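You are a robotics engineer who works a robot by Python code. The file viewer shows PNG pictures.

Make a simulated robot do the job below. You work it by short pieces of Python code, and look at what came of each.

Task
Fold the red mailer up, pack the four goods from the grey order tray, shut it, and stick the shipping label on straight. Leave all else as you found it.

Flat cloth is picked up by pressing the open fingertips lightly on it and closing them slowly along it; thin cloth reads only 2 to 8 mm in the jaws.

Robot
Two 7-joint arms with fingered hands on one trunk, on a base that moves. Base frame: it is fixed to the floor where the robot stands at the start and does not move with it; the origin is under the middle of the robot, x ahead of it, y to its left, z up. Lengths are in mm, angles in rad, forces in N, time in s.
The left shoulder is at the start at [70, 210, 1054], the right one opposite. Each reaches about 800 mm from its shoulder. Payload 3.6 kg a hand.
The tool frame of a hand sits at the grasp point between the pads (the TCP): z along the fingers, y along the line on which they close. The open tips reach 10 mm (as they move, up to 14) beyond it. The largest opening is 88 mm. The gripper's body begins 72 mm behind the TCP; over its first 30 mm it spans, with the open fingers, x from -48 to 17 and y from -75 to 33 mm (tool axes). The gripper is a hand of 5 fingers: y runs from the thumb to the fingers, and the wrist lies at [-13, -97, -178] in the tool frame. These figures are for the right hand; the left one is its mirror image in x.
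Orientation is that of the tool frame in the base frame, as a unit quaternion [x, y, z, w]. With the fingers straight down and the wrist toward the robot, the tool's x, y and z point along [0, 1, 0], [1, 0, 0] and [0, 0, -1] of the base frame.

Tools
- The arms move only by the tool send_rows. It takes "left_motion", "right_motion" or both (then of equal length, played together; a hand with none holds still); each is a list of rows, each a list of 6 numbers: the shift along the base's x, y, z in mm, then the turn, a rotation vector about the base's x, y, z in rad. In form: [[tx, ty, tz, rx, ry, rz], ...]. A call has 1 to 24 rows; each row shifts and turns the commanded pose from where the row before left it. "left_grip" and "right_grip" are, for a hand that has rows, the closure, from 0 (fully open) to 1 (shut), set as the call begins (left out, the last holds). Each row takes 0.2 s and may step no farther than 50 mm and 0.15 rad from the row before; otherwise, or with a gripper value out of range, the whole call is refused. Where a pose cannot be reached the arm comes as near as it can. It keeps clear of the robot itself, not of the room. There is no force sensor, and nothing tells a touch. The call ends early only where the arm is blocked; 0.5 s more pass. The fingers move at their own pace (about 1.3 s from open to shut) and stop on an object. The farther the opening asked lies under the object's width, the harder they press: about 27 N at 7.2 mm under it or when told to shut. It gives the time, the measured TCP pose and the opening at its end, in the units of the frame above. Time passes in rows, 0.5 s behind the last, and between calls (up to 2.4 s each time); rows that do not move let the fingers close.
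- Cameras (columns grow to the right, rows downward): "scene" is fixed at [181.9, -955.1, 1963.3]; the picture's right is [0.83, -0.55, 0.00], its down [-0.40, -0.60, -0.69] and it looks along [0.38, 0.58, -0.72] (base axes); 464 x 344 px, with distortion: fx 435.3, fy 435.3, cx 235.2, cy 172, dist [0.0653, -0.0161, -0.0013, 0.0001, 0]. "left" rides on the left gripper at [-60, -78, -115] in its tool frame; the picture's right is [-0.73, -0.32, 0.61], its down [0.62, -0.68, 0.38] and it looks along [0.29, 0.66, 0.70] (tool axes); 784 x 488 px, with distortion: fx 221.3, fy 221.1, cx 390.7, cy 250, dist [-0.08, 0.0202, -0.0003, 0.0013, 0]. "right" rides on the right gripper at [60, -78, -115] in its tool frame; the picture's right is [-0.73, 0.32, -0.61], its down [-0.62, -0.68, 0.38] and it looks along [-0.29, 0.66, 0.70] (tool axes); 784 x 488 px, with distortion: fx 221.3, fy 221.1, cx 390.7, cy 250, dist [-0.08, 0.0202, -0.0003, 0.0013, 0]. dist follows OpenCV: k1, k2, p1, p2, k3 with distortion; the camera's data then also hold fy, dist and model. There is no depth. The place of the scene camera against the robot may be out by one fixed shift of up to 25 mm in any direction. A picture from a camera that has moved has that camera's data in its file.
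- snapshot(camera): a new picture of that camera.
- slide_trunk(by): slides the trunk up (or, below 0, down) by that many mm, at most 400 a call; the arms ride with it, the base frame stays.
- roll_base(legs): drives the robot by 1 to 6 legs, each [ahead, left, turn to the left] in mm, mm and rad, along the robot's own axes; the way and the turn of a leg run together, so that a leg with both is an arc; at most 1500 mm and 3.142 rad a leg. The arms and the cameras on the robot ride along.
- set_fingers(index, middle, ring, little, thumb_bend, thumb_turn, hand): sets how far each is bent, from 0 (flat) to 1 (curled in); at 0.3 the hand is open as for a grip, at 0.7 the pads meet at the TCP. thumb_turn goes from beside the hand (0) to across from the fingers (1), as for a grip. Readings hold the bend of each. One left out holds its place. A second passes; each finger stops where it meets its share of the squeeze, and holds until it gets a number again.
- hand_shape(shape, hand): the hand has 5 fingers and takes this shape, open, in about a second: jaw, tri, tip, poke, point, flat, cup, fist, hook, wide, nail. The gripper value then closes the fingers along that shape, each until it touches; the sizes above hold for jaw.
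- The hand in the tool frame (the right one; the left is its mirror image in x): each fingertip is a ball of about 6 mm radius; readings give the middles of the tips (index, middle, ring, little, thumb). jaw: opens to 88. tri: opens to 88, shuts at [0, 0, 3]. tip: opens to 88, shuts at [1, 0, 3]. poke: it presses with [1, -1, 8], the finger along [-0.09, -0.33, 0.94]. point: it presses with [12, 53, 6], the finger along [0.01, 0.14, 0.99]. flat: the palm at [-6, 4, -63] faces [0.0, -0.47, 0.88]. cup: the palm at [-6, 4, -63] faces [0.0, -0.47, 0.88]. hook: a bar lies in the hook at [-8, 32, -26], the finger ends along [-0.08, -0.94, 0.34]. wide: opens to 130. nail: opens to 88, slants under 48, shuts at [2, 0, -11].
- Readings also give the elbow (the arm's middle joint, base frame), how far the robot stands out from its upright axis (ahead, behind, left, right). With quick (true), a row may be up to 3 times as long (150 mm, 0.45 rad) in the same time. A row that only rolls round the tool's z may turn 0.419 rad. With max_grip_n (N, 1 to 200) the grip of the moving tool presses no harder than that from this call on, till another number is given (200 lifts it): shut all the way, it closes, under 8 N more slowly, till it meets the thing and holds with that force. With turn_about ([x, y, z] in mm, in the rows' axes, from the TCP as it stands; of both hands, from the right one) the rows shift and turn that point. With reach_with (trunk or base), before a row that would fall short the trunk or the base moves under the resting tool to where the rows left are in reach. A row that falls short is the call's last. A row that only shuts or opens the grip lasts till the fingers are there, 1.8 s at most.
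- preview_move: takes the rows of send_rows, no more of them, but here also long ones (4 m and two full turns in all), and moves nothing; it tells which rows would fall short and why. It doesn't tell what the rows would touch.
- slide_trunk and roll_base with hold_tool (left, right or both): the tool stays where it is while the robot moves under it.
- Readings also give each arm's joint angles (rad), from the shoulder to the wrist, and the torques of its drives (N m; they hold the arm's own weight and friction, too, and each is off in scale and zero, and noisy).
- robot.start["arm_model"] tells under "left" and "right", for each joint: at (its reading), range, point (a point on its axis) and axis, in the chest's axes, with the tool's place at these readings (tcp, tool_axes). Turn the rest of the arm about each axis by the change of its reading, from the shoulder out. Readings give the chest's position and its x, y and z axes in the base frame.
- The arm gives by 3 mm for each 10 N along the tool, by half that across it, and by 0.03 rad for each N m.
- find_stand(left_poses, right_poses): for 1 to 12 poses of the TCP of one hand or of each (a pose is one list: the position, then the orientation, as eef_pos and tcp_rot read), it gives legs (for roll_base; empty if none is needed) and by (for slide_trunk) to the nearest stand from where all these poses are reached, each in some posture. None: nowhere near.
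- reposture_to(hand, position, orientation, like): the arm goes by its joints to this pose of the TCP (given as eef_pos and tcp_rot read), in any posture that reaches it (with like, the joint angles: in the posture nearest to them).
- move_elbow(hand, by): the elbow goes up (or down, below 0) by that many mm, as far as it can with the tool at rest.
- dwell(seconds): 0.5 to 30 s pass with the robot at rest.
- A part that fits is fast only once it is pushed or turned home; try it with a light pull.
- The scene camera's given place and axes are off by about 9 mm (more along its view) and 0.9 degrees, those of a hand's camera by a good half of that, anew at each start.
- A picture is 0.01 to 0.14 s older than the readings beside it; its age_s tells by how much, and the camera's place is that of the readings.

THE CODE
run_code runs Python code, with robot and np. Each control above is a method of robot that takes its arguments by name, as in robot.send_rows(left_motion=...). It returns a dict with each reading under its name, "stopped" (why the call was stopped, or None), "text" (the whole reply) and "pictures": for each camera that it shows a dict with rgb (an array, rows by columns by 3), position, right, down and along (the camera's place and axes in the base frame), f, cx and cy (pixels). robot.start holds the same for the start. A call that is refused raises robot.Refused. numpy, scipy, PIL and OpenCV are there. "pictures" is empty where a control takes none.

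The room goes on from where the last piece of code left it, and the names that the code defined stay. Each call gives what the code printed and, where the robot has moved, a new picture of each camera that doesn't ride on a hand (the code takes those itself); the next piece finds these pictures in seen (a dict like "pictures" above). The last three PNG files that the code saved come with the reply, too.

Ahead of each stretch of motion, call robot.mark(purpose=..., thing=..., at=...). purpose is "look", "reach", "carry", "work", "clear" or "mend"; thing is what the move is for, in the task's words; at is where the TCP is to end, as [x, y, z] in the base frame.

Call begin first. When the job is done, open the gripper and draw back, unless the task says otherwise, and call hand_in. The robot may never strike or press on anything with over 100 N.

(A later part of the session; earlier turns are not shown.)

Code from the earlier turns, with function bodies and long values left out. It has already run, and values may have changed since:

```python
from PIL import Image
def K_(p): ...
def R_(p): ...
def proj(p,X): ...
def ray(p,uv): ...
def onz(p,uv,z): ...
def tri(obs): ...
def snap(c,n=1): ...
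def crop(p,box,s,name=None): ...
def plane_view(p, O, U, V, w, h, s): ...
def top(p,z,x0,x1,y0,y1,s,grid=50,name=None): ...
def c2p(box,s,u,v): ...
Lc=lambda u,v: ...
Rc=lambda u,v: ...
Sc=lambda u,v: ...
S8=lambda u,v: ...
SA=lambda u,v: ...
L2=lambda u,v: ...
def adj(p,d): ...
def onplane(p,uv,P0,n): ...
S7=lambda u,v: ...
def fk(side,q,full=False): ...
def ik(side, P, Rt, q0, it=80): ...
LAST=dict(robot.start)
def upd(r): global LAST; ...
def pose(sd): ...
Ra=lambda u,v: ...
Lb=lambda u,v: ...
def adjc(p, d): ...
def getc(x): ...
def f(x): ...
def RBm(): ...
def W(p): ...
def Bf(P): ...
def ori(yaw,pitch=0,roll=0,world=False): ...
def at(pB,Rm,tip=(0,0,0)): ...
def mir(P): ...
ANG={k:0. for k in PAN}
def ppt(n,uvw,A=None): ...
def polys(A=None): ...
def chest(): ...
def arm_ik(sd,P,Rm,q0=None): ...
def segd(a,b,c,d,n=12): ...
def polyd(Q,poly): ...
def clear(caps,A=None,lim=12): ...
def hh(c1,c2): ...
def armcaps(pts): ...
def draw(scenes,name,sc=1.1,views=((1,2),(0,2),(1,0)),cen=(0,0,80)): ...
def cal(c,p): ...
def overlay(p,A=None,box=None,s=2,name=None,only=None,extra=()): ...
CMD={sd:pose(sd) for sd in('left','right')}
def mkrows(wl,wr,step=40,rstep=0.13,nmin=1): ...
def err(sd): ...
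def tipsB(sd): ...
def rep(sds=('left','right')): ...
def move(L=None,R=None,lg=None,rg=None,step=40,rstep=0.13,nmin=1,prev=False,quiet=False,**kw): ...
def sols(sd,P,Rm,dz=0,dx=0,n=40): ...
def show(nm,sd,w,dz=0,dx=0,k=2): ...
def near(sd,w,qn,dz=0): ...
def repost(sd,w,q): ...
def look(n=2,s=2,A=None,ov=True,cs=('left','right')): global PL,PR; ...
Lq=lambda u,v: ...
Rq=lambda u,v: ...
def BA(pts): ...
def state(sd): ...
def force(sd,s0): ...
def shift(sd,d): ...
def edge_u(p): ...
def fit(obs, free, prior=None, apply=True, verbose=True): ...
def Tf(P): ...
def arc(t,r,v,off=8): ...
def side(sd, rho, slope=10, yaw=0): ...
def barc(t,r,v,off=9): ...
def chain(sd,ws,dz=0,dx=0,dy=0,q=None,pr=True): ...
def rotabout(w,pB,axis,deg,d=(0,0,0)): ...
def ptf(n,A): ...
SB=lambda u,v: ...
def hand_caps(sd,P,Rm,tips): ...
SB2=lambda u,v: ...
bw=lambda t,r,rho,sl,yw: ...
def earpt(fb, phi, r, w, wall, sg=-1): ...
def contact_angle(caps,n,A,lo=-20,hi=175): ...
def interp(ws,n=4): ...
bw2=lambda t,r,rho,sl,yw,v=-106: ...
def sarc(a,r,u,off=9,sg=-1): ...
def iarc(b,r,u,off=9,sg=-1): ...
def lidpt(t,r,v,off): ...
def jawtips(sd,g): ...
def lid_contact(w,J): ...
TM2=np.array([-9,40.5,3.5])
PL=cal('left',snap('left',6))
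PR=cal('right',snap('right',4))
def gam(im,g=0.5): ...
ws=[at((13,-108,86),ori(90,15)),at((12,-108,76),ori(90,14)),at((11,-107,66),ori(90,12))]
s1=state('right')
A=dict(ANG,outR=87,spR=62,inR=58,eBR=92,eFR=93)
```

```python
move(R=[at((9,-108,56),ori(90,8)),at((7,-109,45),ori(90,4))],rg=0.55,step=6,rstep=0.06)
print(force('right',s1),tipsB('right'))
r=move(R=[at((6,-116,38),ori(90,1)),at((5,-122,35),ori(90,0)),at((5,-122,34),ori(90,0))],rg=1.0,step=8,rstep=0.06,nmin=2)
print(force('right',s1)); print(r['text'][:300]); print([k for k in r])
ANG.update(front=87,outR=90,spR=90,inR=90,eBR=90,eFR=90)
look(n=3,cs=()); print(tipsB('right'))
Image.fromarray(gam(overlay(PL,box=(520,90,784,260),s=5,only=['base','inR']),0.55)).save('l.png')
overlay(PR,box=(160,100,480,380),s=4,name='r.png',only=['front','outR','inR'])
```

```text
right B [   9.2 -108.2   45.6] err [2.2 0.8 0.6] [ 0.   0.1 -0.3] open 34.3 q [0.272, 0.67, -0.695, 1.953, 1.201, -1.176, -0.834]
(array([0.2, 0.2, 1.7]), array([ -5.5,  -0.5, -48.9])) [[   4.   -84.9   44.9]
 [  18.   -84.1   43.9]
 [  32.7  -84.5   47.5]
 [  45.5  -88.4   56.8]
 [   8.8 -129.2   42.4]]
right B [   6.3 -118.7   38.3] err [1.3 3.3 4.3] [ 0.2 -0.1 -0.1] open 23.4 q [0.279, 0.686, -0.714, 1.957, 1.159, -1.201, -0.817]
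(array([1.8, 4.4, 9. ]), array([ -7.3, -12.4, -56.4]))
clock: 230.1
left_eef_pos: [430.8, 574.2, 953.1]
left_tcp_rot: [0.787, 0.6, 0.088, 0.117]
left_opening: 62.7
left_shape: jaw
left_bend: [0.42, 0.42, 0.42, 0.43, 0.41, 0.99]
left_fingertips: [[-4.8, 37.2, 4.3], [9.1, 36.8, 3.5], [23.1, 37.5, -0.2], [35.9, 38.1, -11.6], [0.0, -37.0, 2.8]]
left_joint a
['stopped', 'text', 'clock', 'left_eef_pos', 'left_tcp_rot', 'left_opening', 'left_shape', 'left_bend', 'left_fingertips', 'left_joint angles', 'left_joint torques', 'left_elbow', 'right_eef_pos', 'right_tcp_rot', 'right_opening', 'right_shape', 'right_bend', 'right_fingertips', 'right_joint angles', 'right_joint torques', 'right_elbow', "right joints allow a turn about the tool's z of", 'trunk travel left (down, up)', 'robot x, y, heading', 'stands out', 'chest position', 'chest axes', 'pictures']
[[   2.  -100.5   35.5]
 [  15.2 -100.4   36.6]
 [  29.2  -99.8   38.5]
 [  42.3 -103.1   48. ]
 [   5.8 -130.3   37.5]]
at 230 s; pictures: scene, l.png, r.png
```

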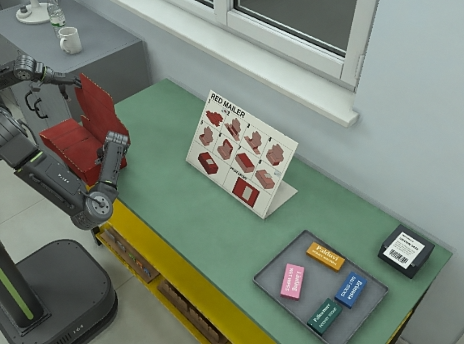

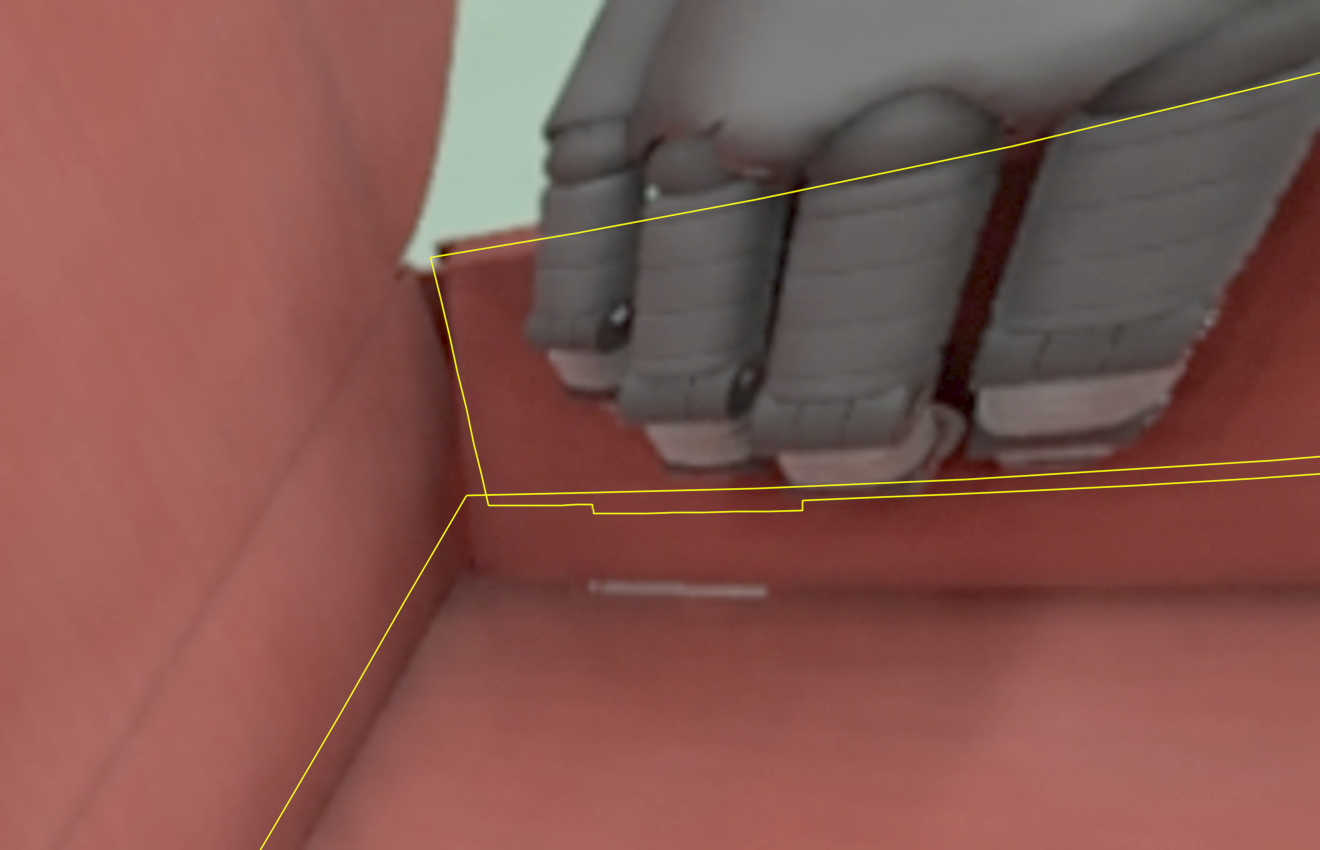

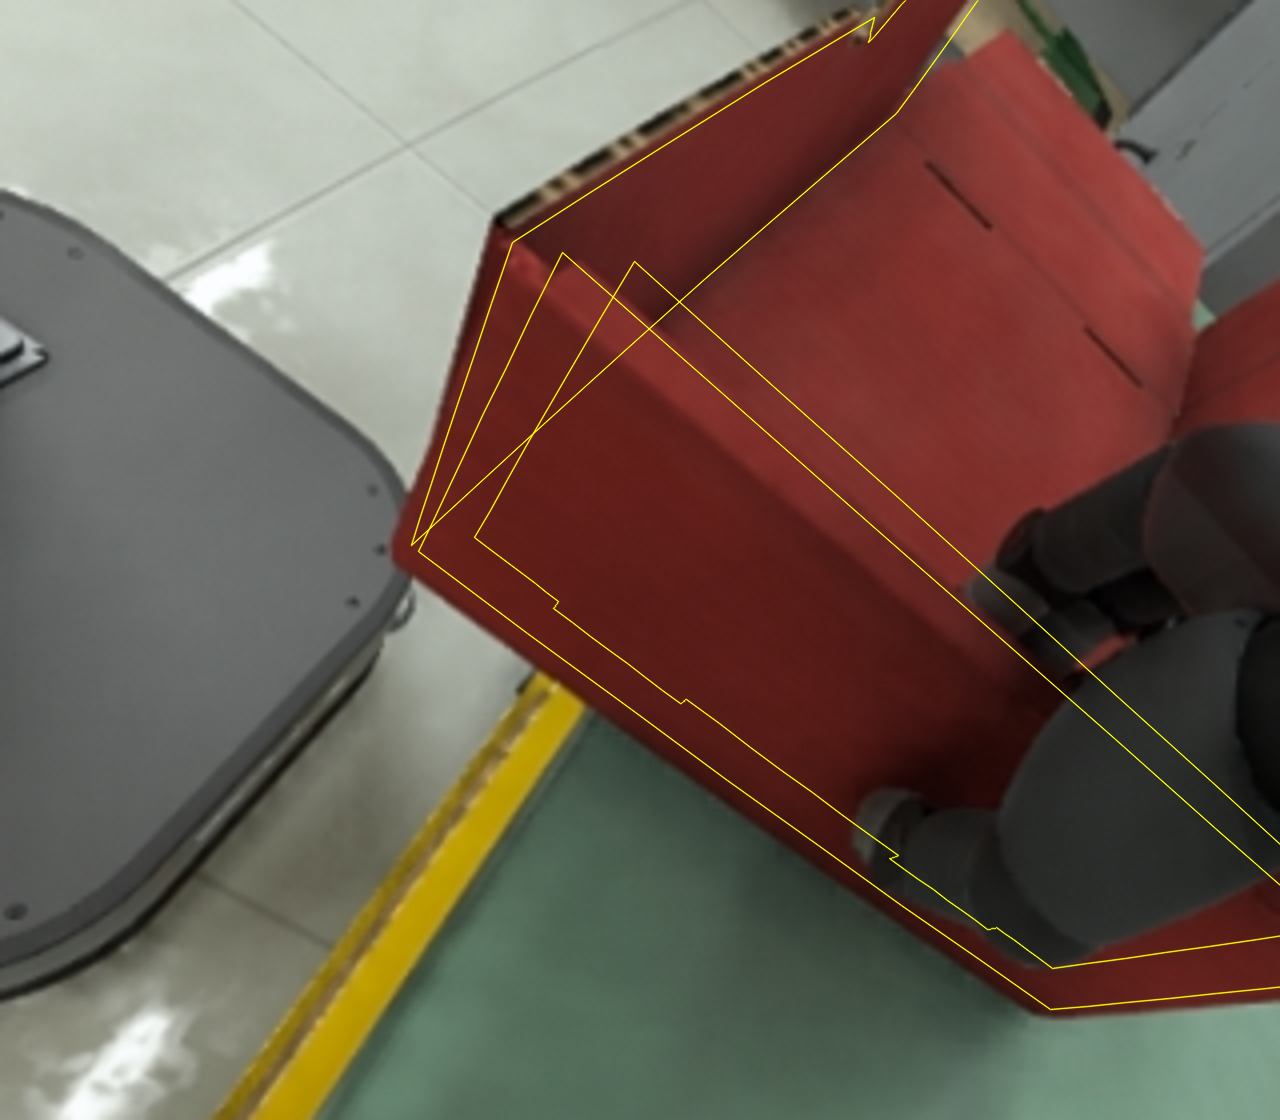

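```python
r=robot.snapshot(camera='left'); print([k for k in r]); print(r['text'][:1200])
```

```text
['stopped', 'text', 'taken', 'pictures']
taken
at 230 s; pictures: none, as the robot has not moved
```

```python
look(n=4,cs=())
Image.fromarray(gam(overlay(PL,box=(560,110,784,240),s=6,only=['base']),0.55)).save('l.png')
overlay(PR,box=(160,100,560,400),s=3,name='r.png',only=[])
```

```text
at 230 s; pictures: l.png, r.png
```

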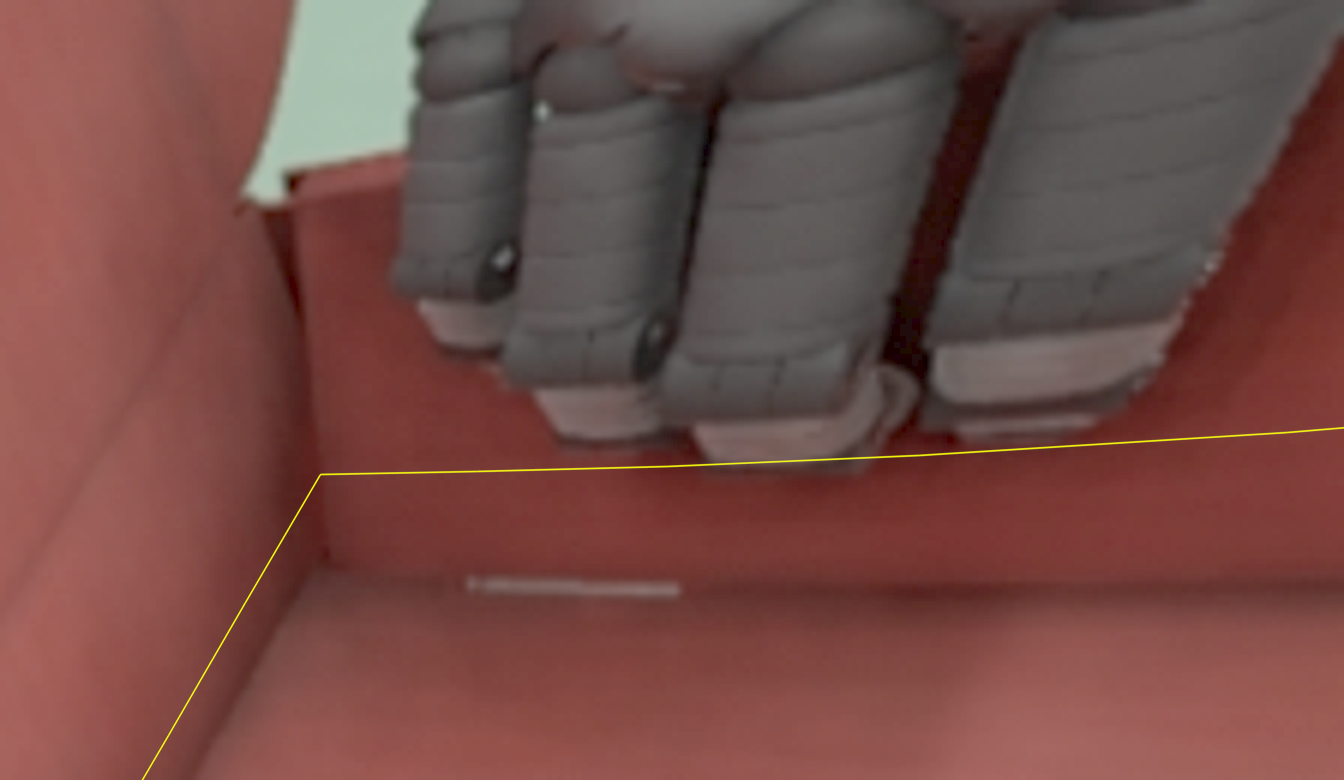

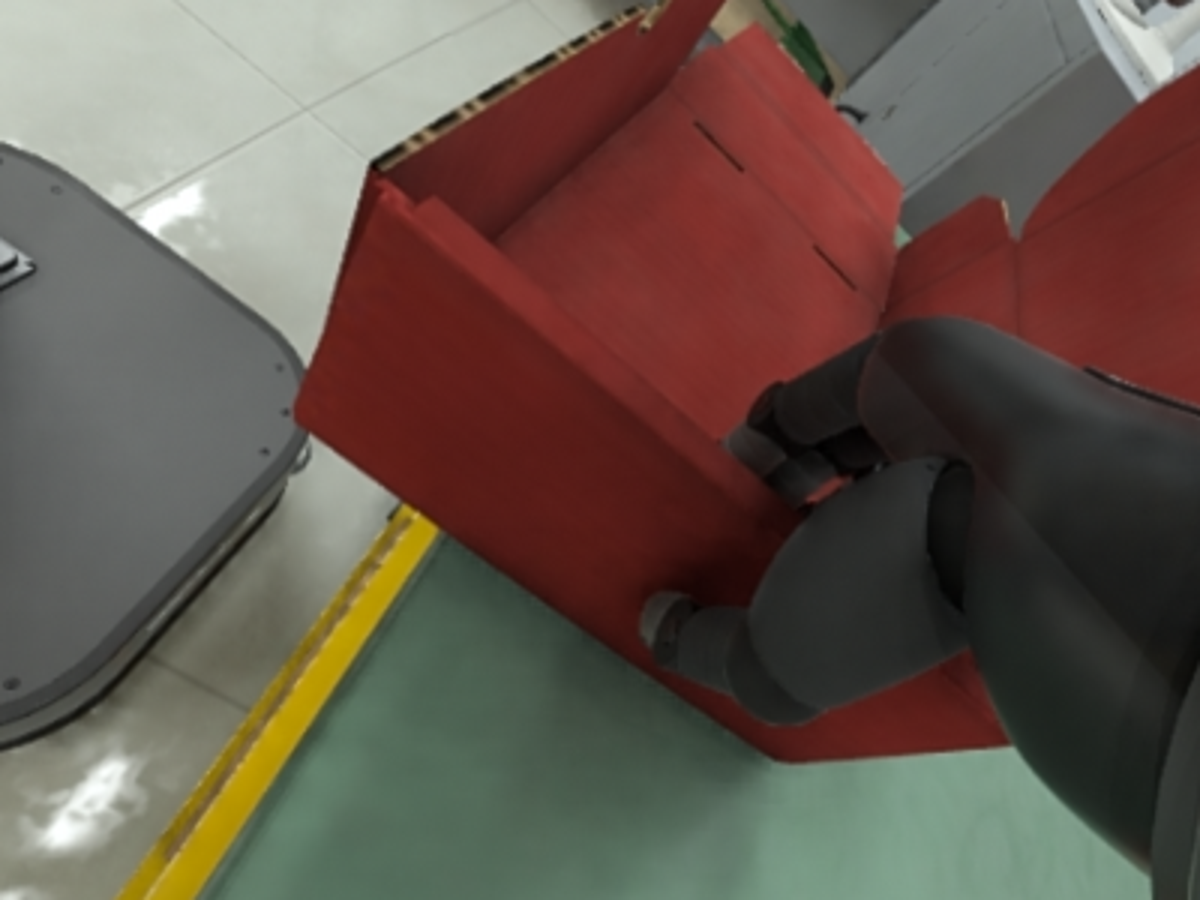

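```python
w0=CMD['right']
w1=rotabout(w0,(6,-131,37),(1,0,0),4,(0,0,2)); w2=rotabout(w0,(6,-131,37),(1,0,0),9,(0,0,3))
print(Bf(w2[0]+w2[1]@[0,18,3]),Bf(w0[0]+w0[1]@[0,18,3]))
r=move(R=[w1,w2,w2],step=5,rstep=0.05)
print(force('right',s1),tipsB('right')); print([l for l in r['text'].split('\n') if ':' not in l or 'click' in l.lower()])
look(n=3,cs=())
Image.fromarray(gam(overlay(PL,box=(560,110,784,240),s=6,only=['base']),0.55)).save('l.png')
overlay(PR,box=(160,100,560,400),s=3,name='r.png',only=[])
```

```text
[   5.    -103.394   38.298] [   5. -104.   31.]
right B [   4.7 -121.5   39.3] err [-0.3  0.2  0.9] [-0.1 -0.2 -0.3] open 9.7 q [0.206, 0.719, -0.644, 1.93, 1.325, -1.1, -0.967]
(array([ 0.5,  1.9, -1.2]), array([ -9.4, -14.1, -54.6])) [[  -3.6 -111.8   37.7]
 [  13.8 -110.2   39.3]
 [  27.8 -110.4   42.4]
 [  40.5 -110.8   51.6]
 [   3.7 -126.6   38.6]]
[]
at 232 s; pictures: scene, l.png, r.png
```

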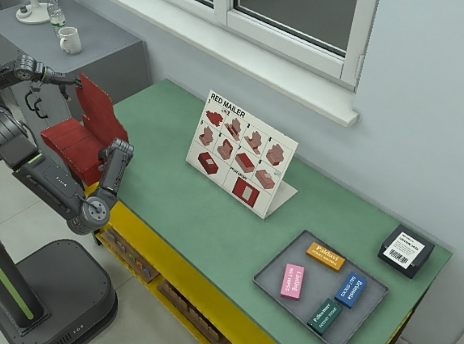

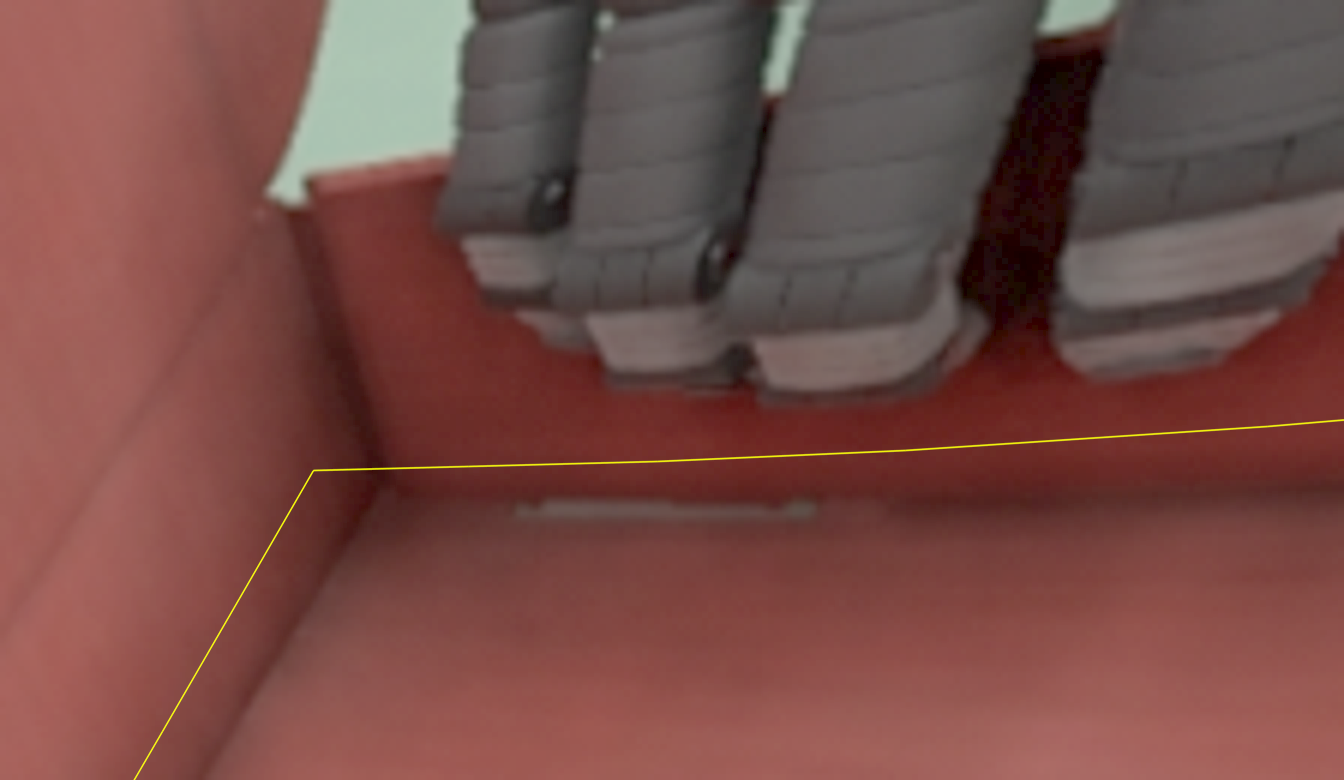

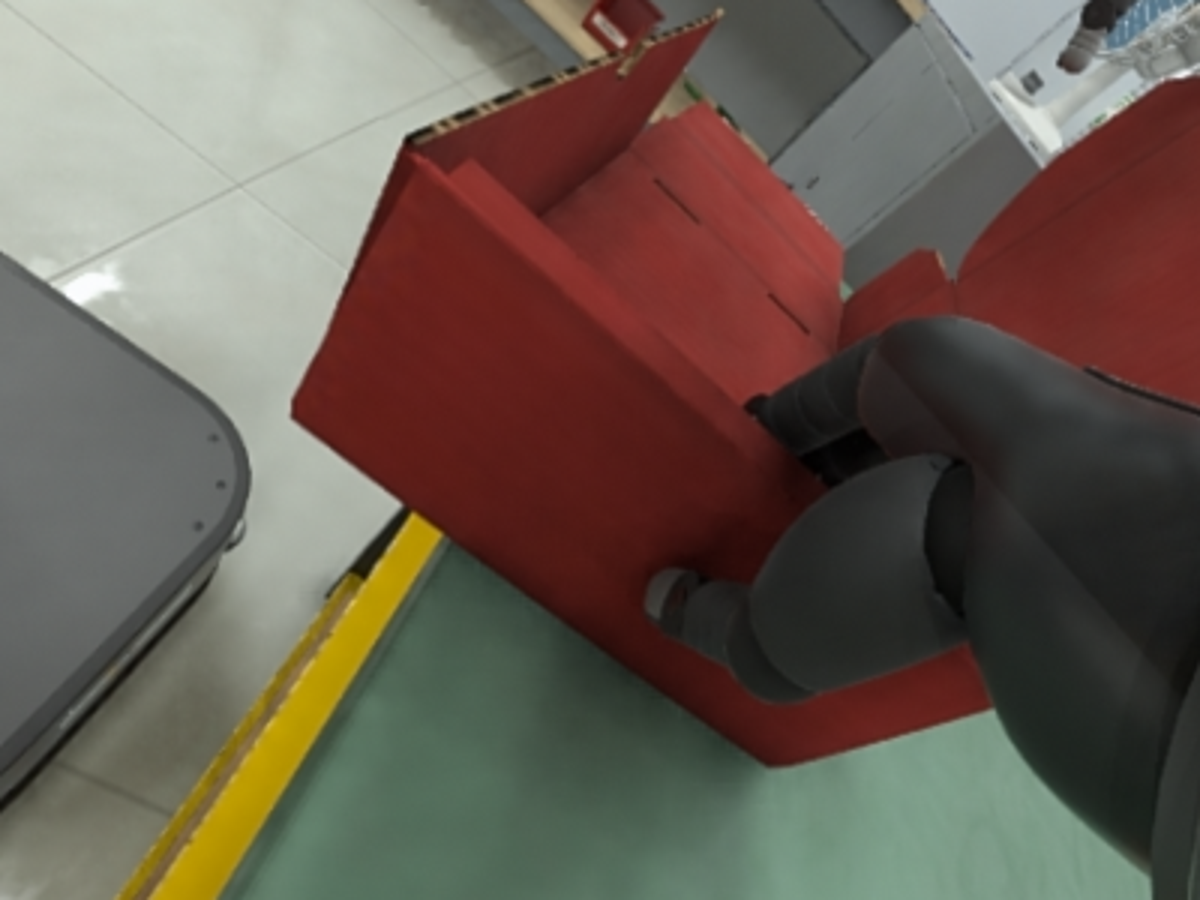

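```python
print(r['text'])
w1=at((4,-120.5,35),ori(90,4)); w2=at((4,-120,29),ori(90,-1))
r=move(R=[w1,w2,w2],step=5,rstep=0.05)
print(force('right',s1),tipsB('right')); print(r['text'][-500:])
look(n=3,cs=())
Image.fromarray(gam(overlay(PL,box=(560,110,784,240),s=6,only=['base']),0.55)).save('l.png')
overlay(PR,box=(160,100,560,400),s=3,name='r.png',only=[])
```

```text
clock: 232.4
left_eef_pos: [429.5, 575.1, 952.9]
left_tcp_rot: [0.787, 0.6, 0.089, 0.116]
left_opening: 62.8
left_shape: jaw
left_bend: [0.41, 0.42, 0.42, 0.43, 0.41, 0.99]
left_fingertips: [[-4.8, 37.2, 4.3], [9.1, 36.8, 3.5], [23.1, 37.5, -0.2], [35.9, 38.1, -11.6], [0.0, -37.0, 2.8]]
left_joint angles: [0.12, 0.819, -0.321, 2.382, 0.597, -1.11, 0.368]
left_joint torques: [6.05, 5.35, 4.09, 3.2, -0.03, 0.48, 0.0]
left_elbow: [61.7, 767.8, 993.9]
right_eef_pos: [408.0, 302.5, 802.3]
right_tcp_rot: [-0.087, 0.993, 0.077, -0.005]
right_opening: 9.7
right_shape: jaw
right_bend: [0.66, 0.66, 0.65, 0.66, 0.67, 1.0]
right_fingertips: [[8.4, 9.3, 3.0], [-9.0, 11.2, 1.8], [-23.0, 11.5, -1.3], [-35.8, 12.6, -10.4], [1.0, -5.2, -0.1]]
right_joint angles: [0.206, 0.719, -0.644, 1.93, 1.325, -1.1, -0.967]
right_joint torques: [6.31, 3.92, 3.5, 4.03, 0.49, 0.37, -0.02]
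right_elbow: [250.7, -39.9, 970.4]
right joints allow a turn about the tool's z of: [1.92, -3.665]
trunk travel left (down, up): [-740.0, 200.0]
robot x, y, heading: [29.4, 326.0, 0.204]
stands out: [502.0, 267.0, 504.0, 477.0]
chest position: [28.5, 323.3, 1203.6]
chest axes: [[0.9785, 0.2063, -0.0017], [-0.2063, 0.9785, -0.0001], [0.0017, 0.0005, 1.0]]
right B [   6.5 -119.2   36.9] err [2.5 0.8 7.9] [ 0.2 -0.3 -0.3] open 10.7 q [0.286, 0.684, -0.728, 1.965, 1.129, -1.211, -0.787]
(array([ 0.2, -1. , 16.4]), array([ -8.2, -12.4, -57.5])) [[  -2.  -110.2   33.9]
 [  15.9 -109.3   35.8]
 [  29.5 -109.1   38.6]
 [  41.7 -109.    48.4]
 [   5.  -125.5   37.4]]
]]
right_joint angles: [0.286, 0.684, -0.728, 1.965, 1.129, -1.211, -0.787]
right_joint torques: [2.01, 3.09, -0.53, -0.17, -0.5, -0.48, -0.25]
right_elbow: [265.5, -24.2, 968.5]
right joints allow a turn about the tool's z of: [1.92, -3.316]
trunk travel left (down, up): [-740.0, 200.0]
robot x, y, heading: [29.4, 326.0, 0.204]
stands out: [501.0, 267.0, 504.0, 466.0]
chest position: [27.6, 322.5, 1204.9]
chest axes: [[0.9785, 0.2063, -0.0005], [-0.2063, 0.9785, -0.0001], [0.0004, 0.0002, 1.0]]
at 234 s; pictures: scene, l.png, r.png
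```

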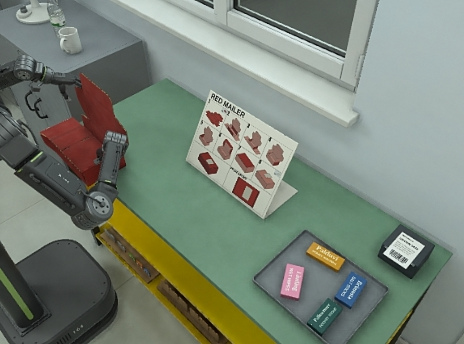

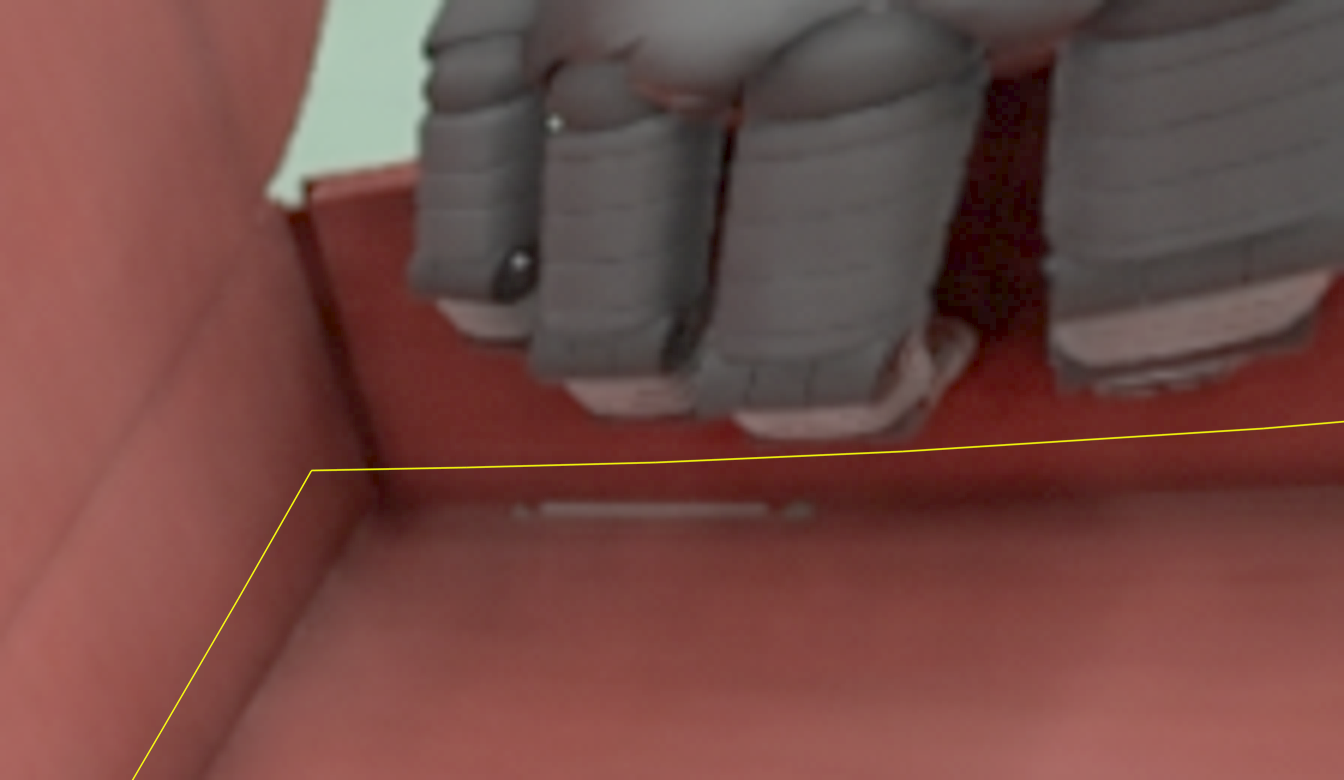

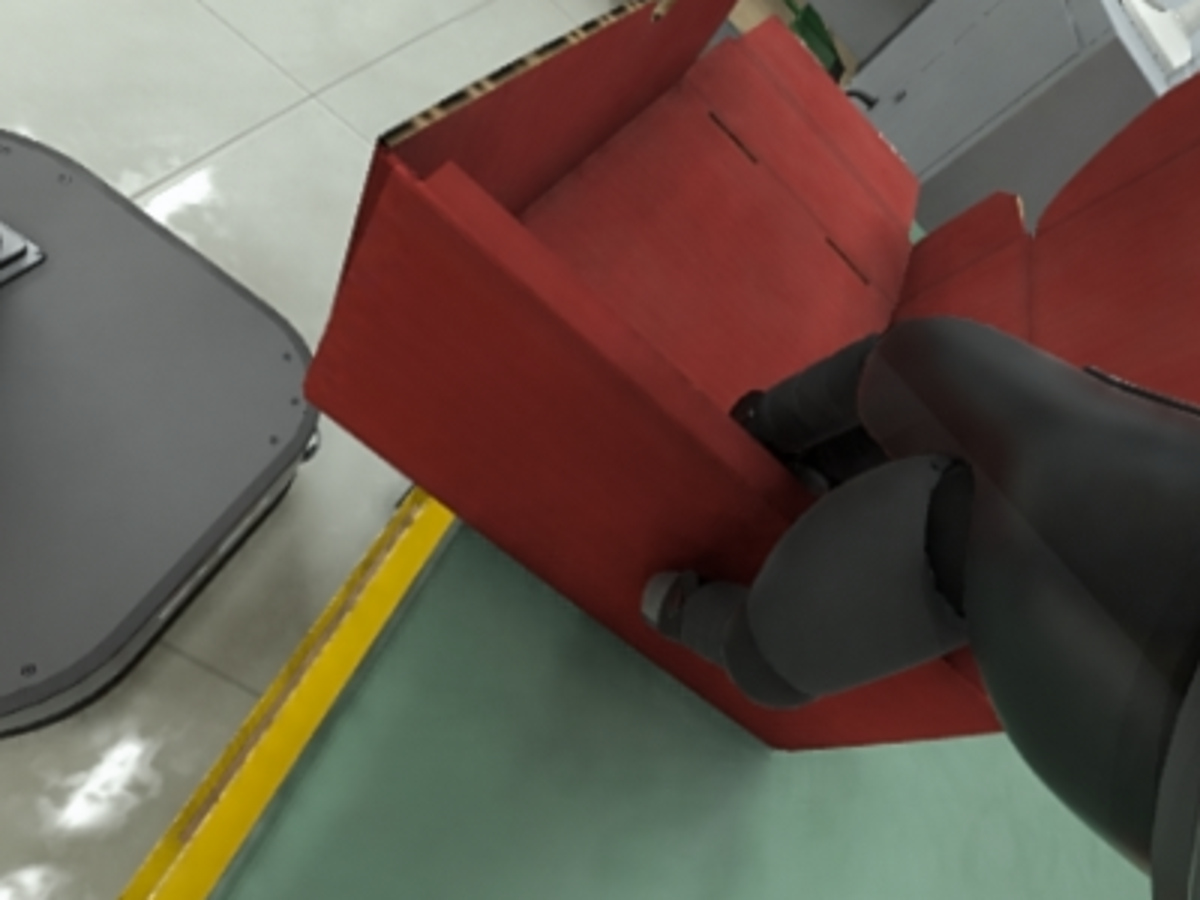

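```python
w1=at((4,-119.5,22),ori(90,-1)); w2=at((4,-119.5,12),ori(90,-1))
r=move(R=[w1,w2],step=5,rstep=0.05,rg=1.0,max_grip_n=10)
print(force('right',s1),tipsB('right')); print([l for l in r['text'].split('\n') if ':' not in l or 'click' in l.lower()])
look(n=4,cs=())
Image.fromarray(gam(overlay(PL,box=(560,110,784,240),s=6,only=['base']),0.55)).save('l.png')
overlay(PR,box=(160,100,560,400),s=3,name='r.png',only=[])
```

```text
right B [   4.7 -120.2   16.7] err [ 0.7 -0.7  4.7] [ 0.1 -0.1  0. ] open 12.6 q [0.269, 0.67, -0.745, 1.913, 1.119, -1.175, -0.833]
(array([-0.4, -1.4,  8.8]), array([ -9.3, -12.3, -77.7])) [[  -0.6 -110.3   14.1]
 [  13.8 -109.1   14.5]
 [  27.4 -110.1   17.7]
 [  41.  -110.7   26.6]
 [   4.5 -128.1   15.7]]
[]
at 235 s; pictures: scene, l.png, r.png
```

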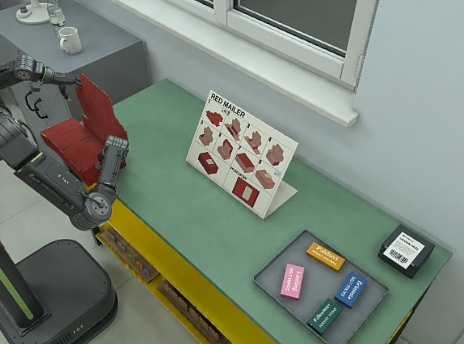

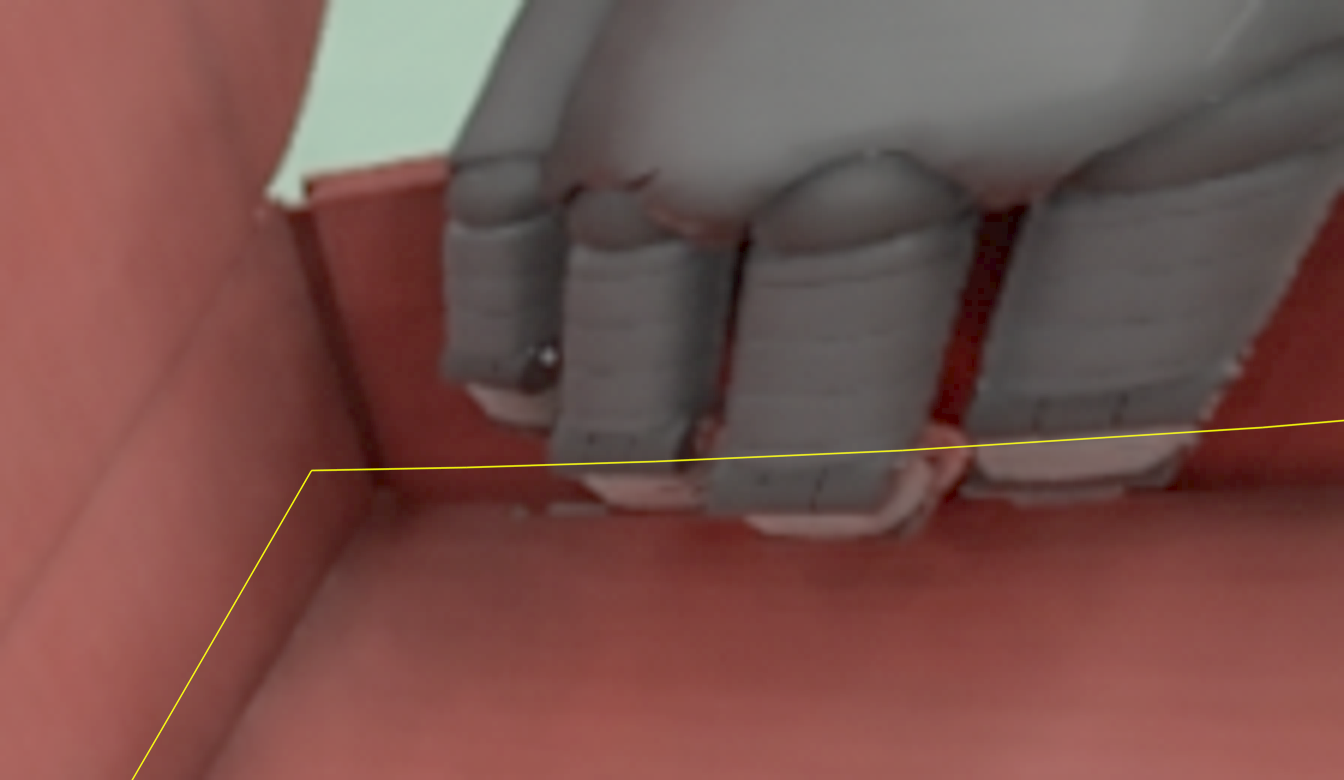

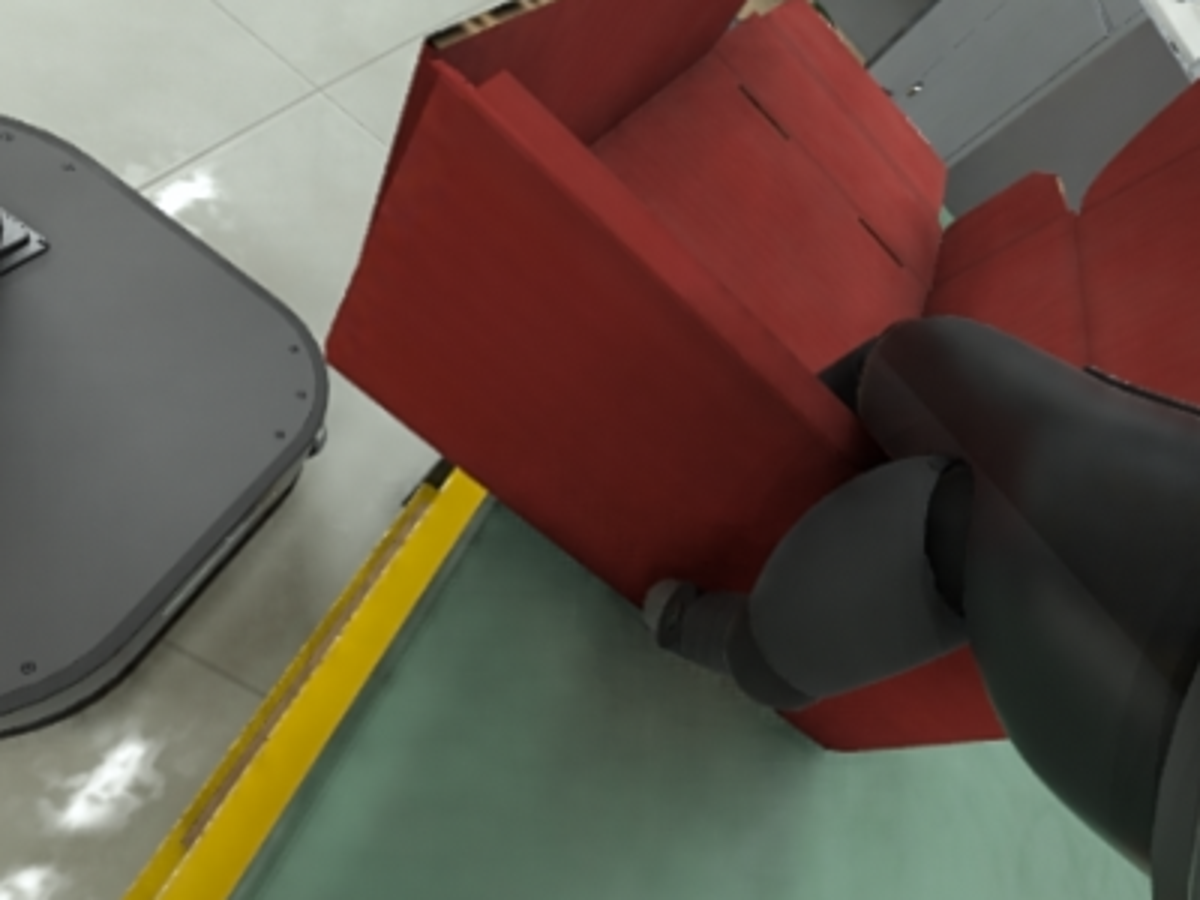

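```python
w2=at((4,-120,2),ori(90,-1))
r=move(R=[w2],step=4,rstep=0.05)
print(force('right',s1),tipsB('right')); print([l for l in r['text'].split('\n') if ':' not in l or 'click' in l.lower()], r['text'][:60])
look(n=4,cs=())
Image.fromarray(gam(overlay(PL,box=(560,110,784,240),s=6,only=['base']),0.55)).save('l.png')
overlay(PR,box=(160,60,560,400),s=3,name='r.png',only=[])
```

```text
right B [   4.9 -121.5   10.2] err [ 0.9 -1.5  8.2] [ 0.  -0.4  0.2] open 12.0 q [0.264, 0.665, -0.75, 1.892, 1.117, -1.157, -0.853]
(array([-0.6, -1.2, 14.5]), array([ -8.2, -12.3, -84.7])) [[  -0.4 -111.4    7.5]
 [  14.  -110.3    8.1]
 [  27.7 -111.3   11.3]
 [  41.2 -111.8   20.3]
 [   4.  -128.7    9.3]]
[] clock: 236.1
left_eef_pos: [429.6, 575.4, 953.9]
left_tcp_ro
at 236 s; pictures: scene, l.png, r.png
```

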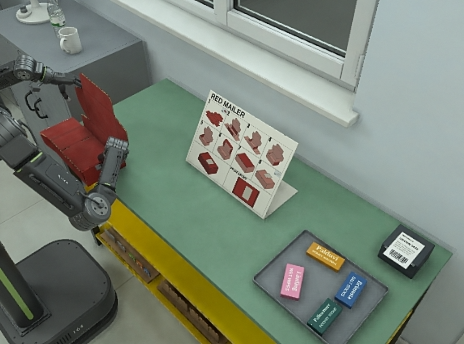

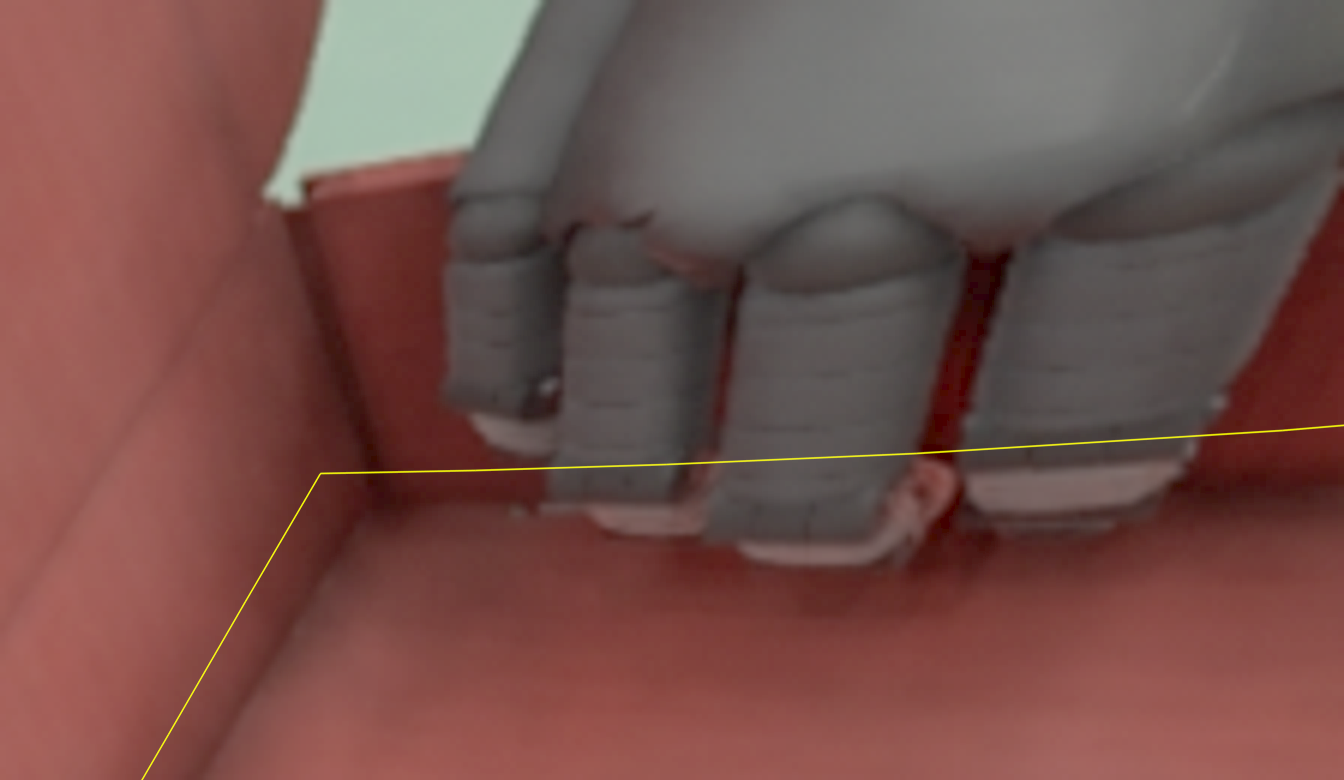

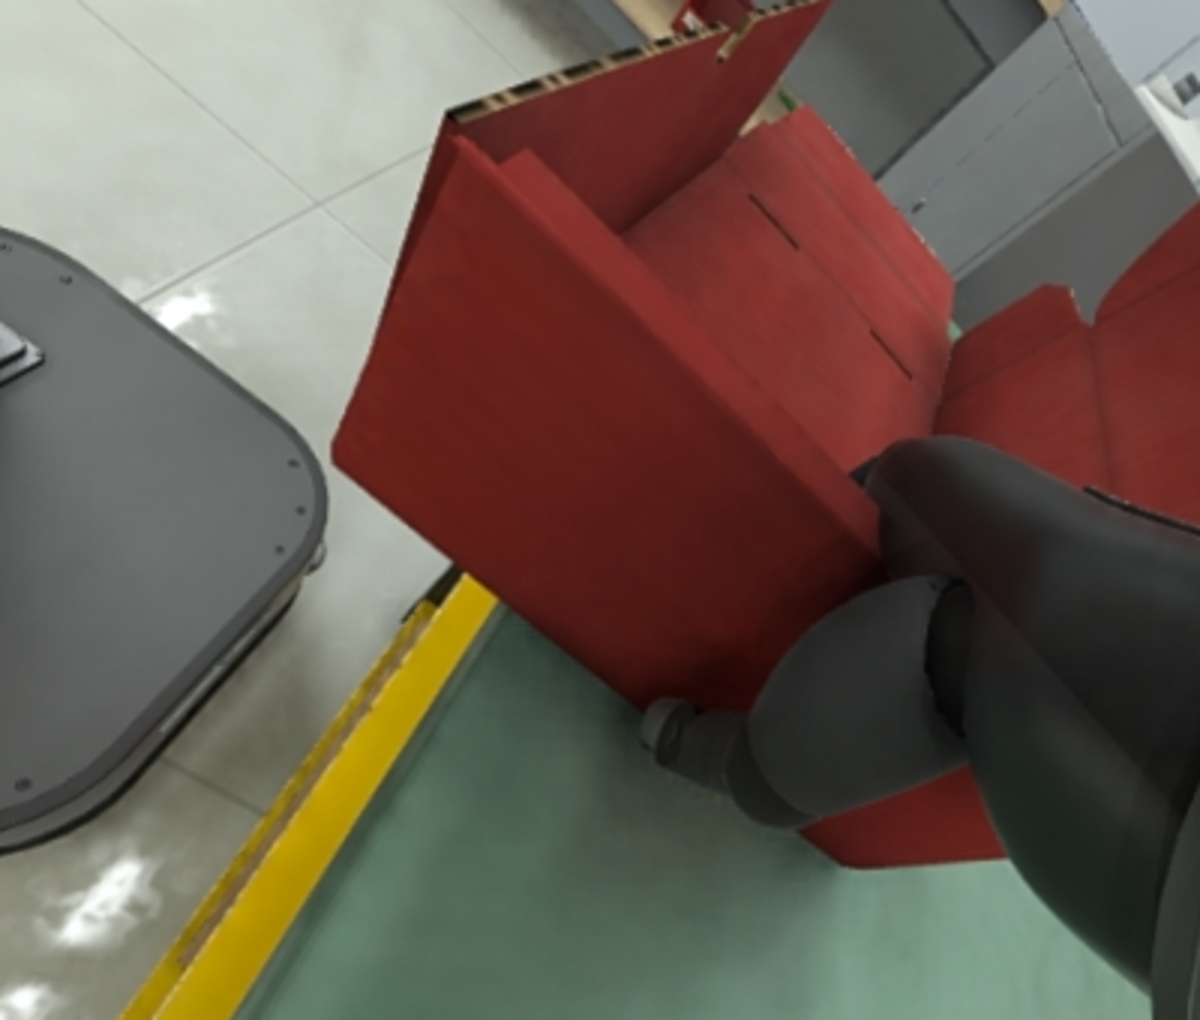

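```python
print([k for k in LAST])
print([k for k in robot.start]); print(robot.start['text'][:300])
print([m for m in dir(robot) if not m.startswith('_')])
PR=cal('right',snap('right',8)); PL=cal('left',snap('left',8))
Image.fromarray(gam(crop(PR,(280,80,380,170),12),0.7)).save('r.png')
Image.fromarray(gam(crop(PL,(590,125,670,215),12),0.5)).save('l.png')
```

```text
['stopped', 'text', 'clock', 'left_eef_pos', 'left_tcp_rot', 'left_opening', 'left_shape', 'left_bend', 'left_fingertips', 'left_joint angles', 'left_joint torques', 'left_elbow', 'right_eef_pos', 'right_tcp_rot', 'right_opening', 'right_shape', 'right_bend', 'right_fingertips', 'right_joint angles', 'right_joint torques', 'right_elbow', 'trunk travel left (down, up)', 'robot x, y, heading', 'stands out', 'chest position', 'chest axes', 'pictures', 'arm_model', "left joints allow a turn about the tool's z of", "right joints allow a turn about the tool's z of"]
['stopped', 'text', 'clock', 'left_eef_pos', 'left_tcp_rot', 'left_opening', 'left_shape', 'left_bend', 'left_fingertips', 'left_joint angles', 'left_joint torques', 'left_elbow', 'right_eef_pos', 'right_tcp_rot', 'right_opening', 'right_shape', 'right_bend', 'right_fingertips', 'right_joint angles', 'right_joint torques', 'right_elbow', 'trunk travel left (down, up)', 'robot x, y, heading', 'stands out', 'chest position', 'chest axes', 'pictures', 'arm_model']
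clock: 0.0
left_eef_pos: [377.7, 426.1, 976.4]
left_tcp_rot: [0.708, 0.707, -0.001, 0.0]
left_opening: 87.5
left_shape: jaw
left_bend: [0.3, 0.3, 0.3, 0.3, 0.3, 0.97]
left_fingertips: [[-5.0, 49.2, 2.1], [9.3, 50.5, 2.5], [22.5, 49.7, -0.1], [35.8, 48.5, -16.1], [-0.9, -49.8, 0.8]]
left_joint angles
['Refused', 'start']
at 236 s; pictures: r.png, l.png
```

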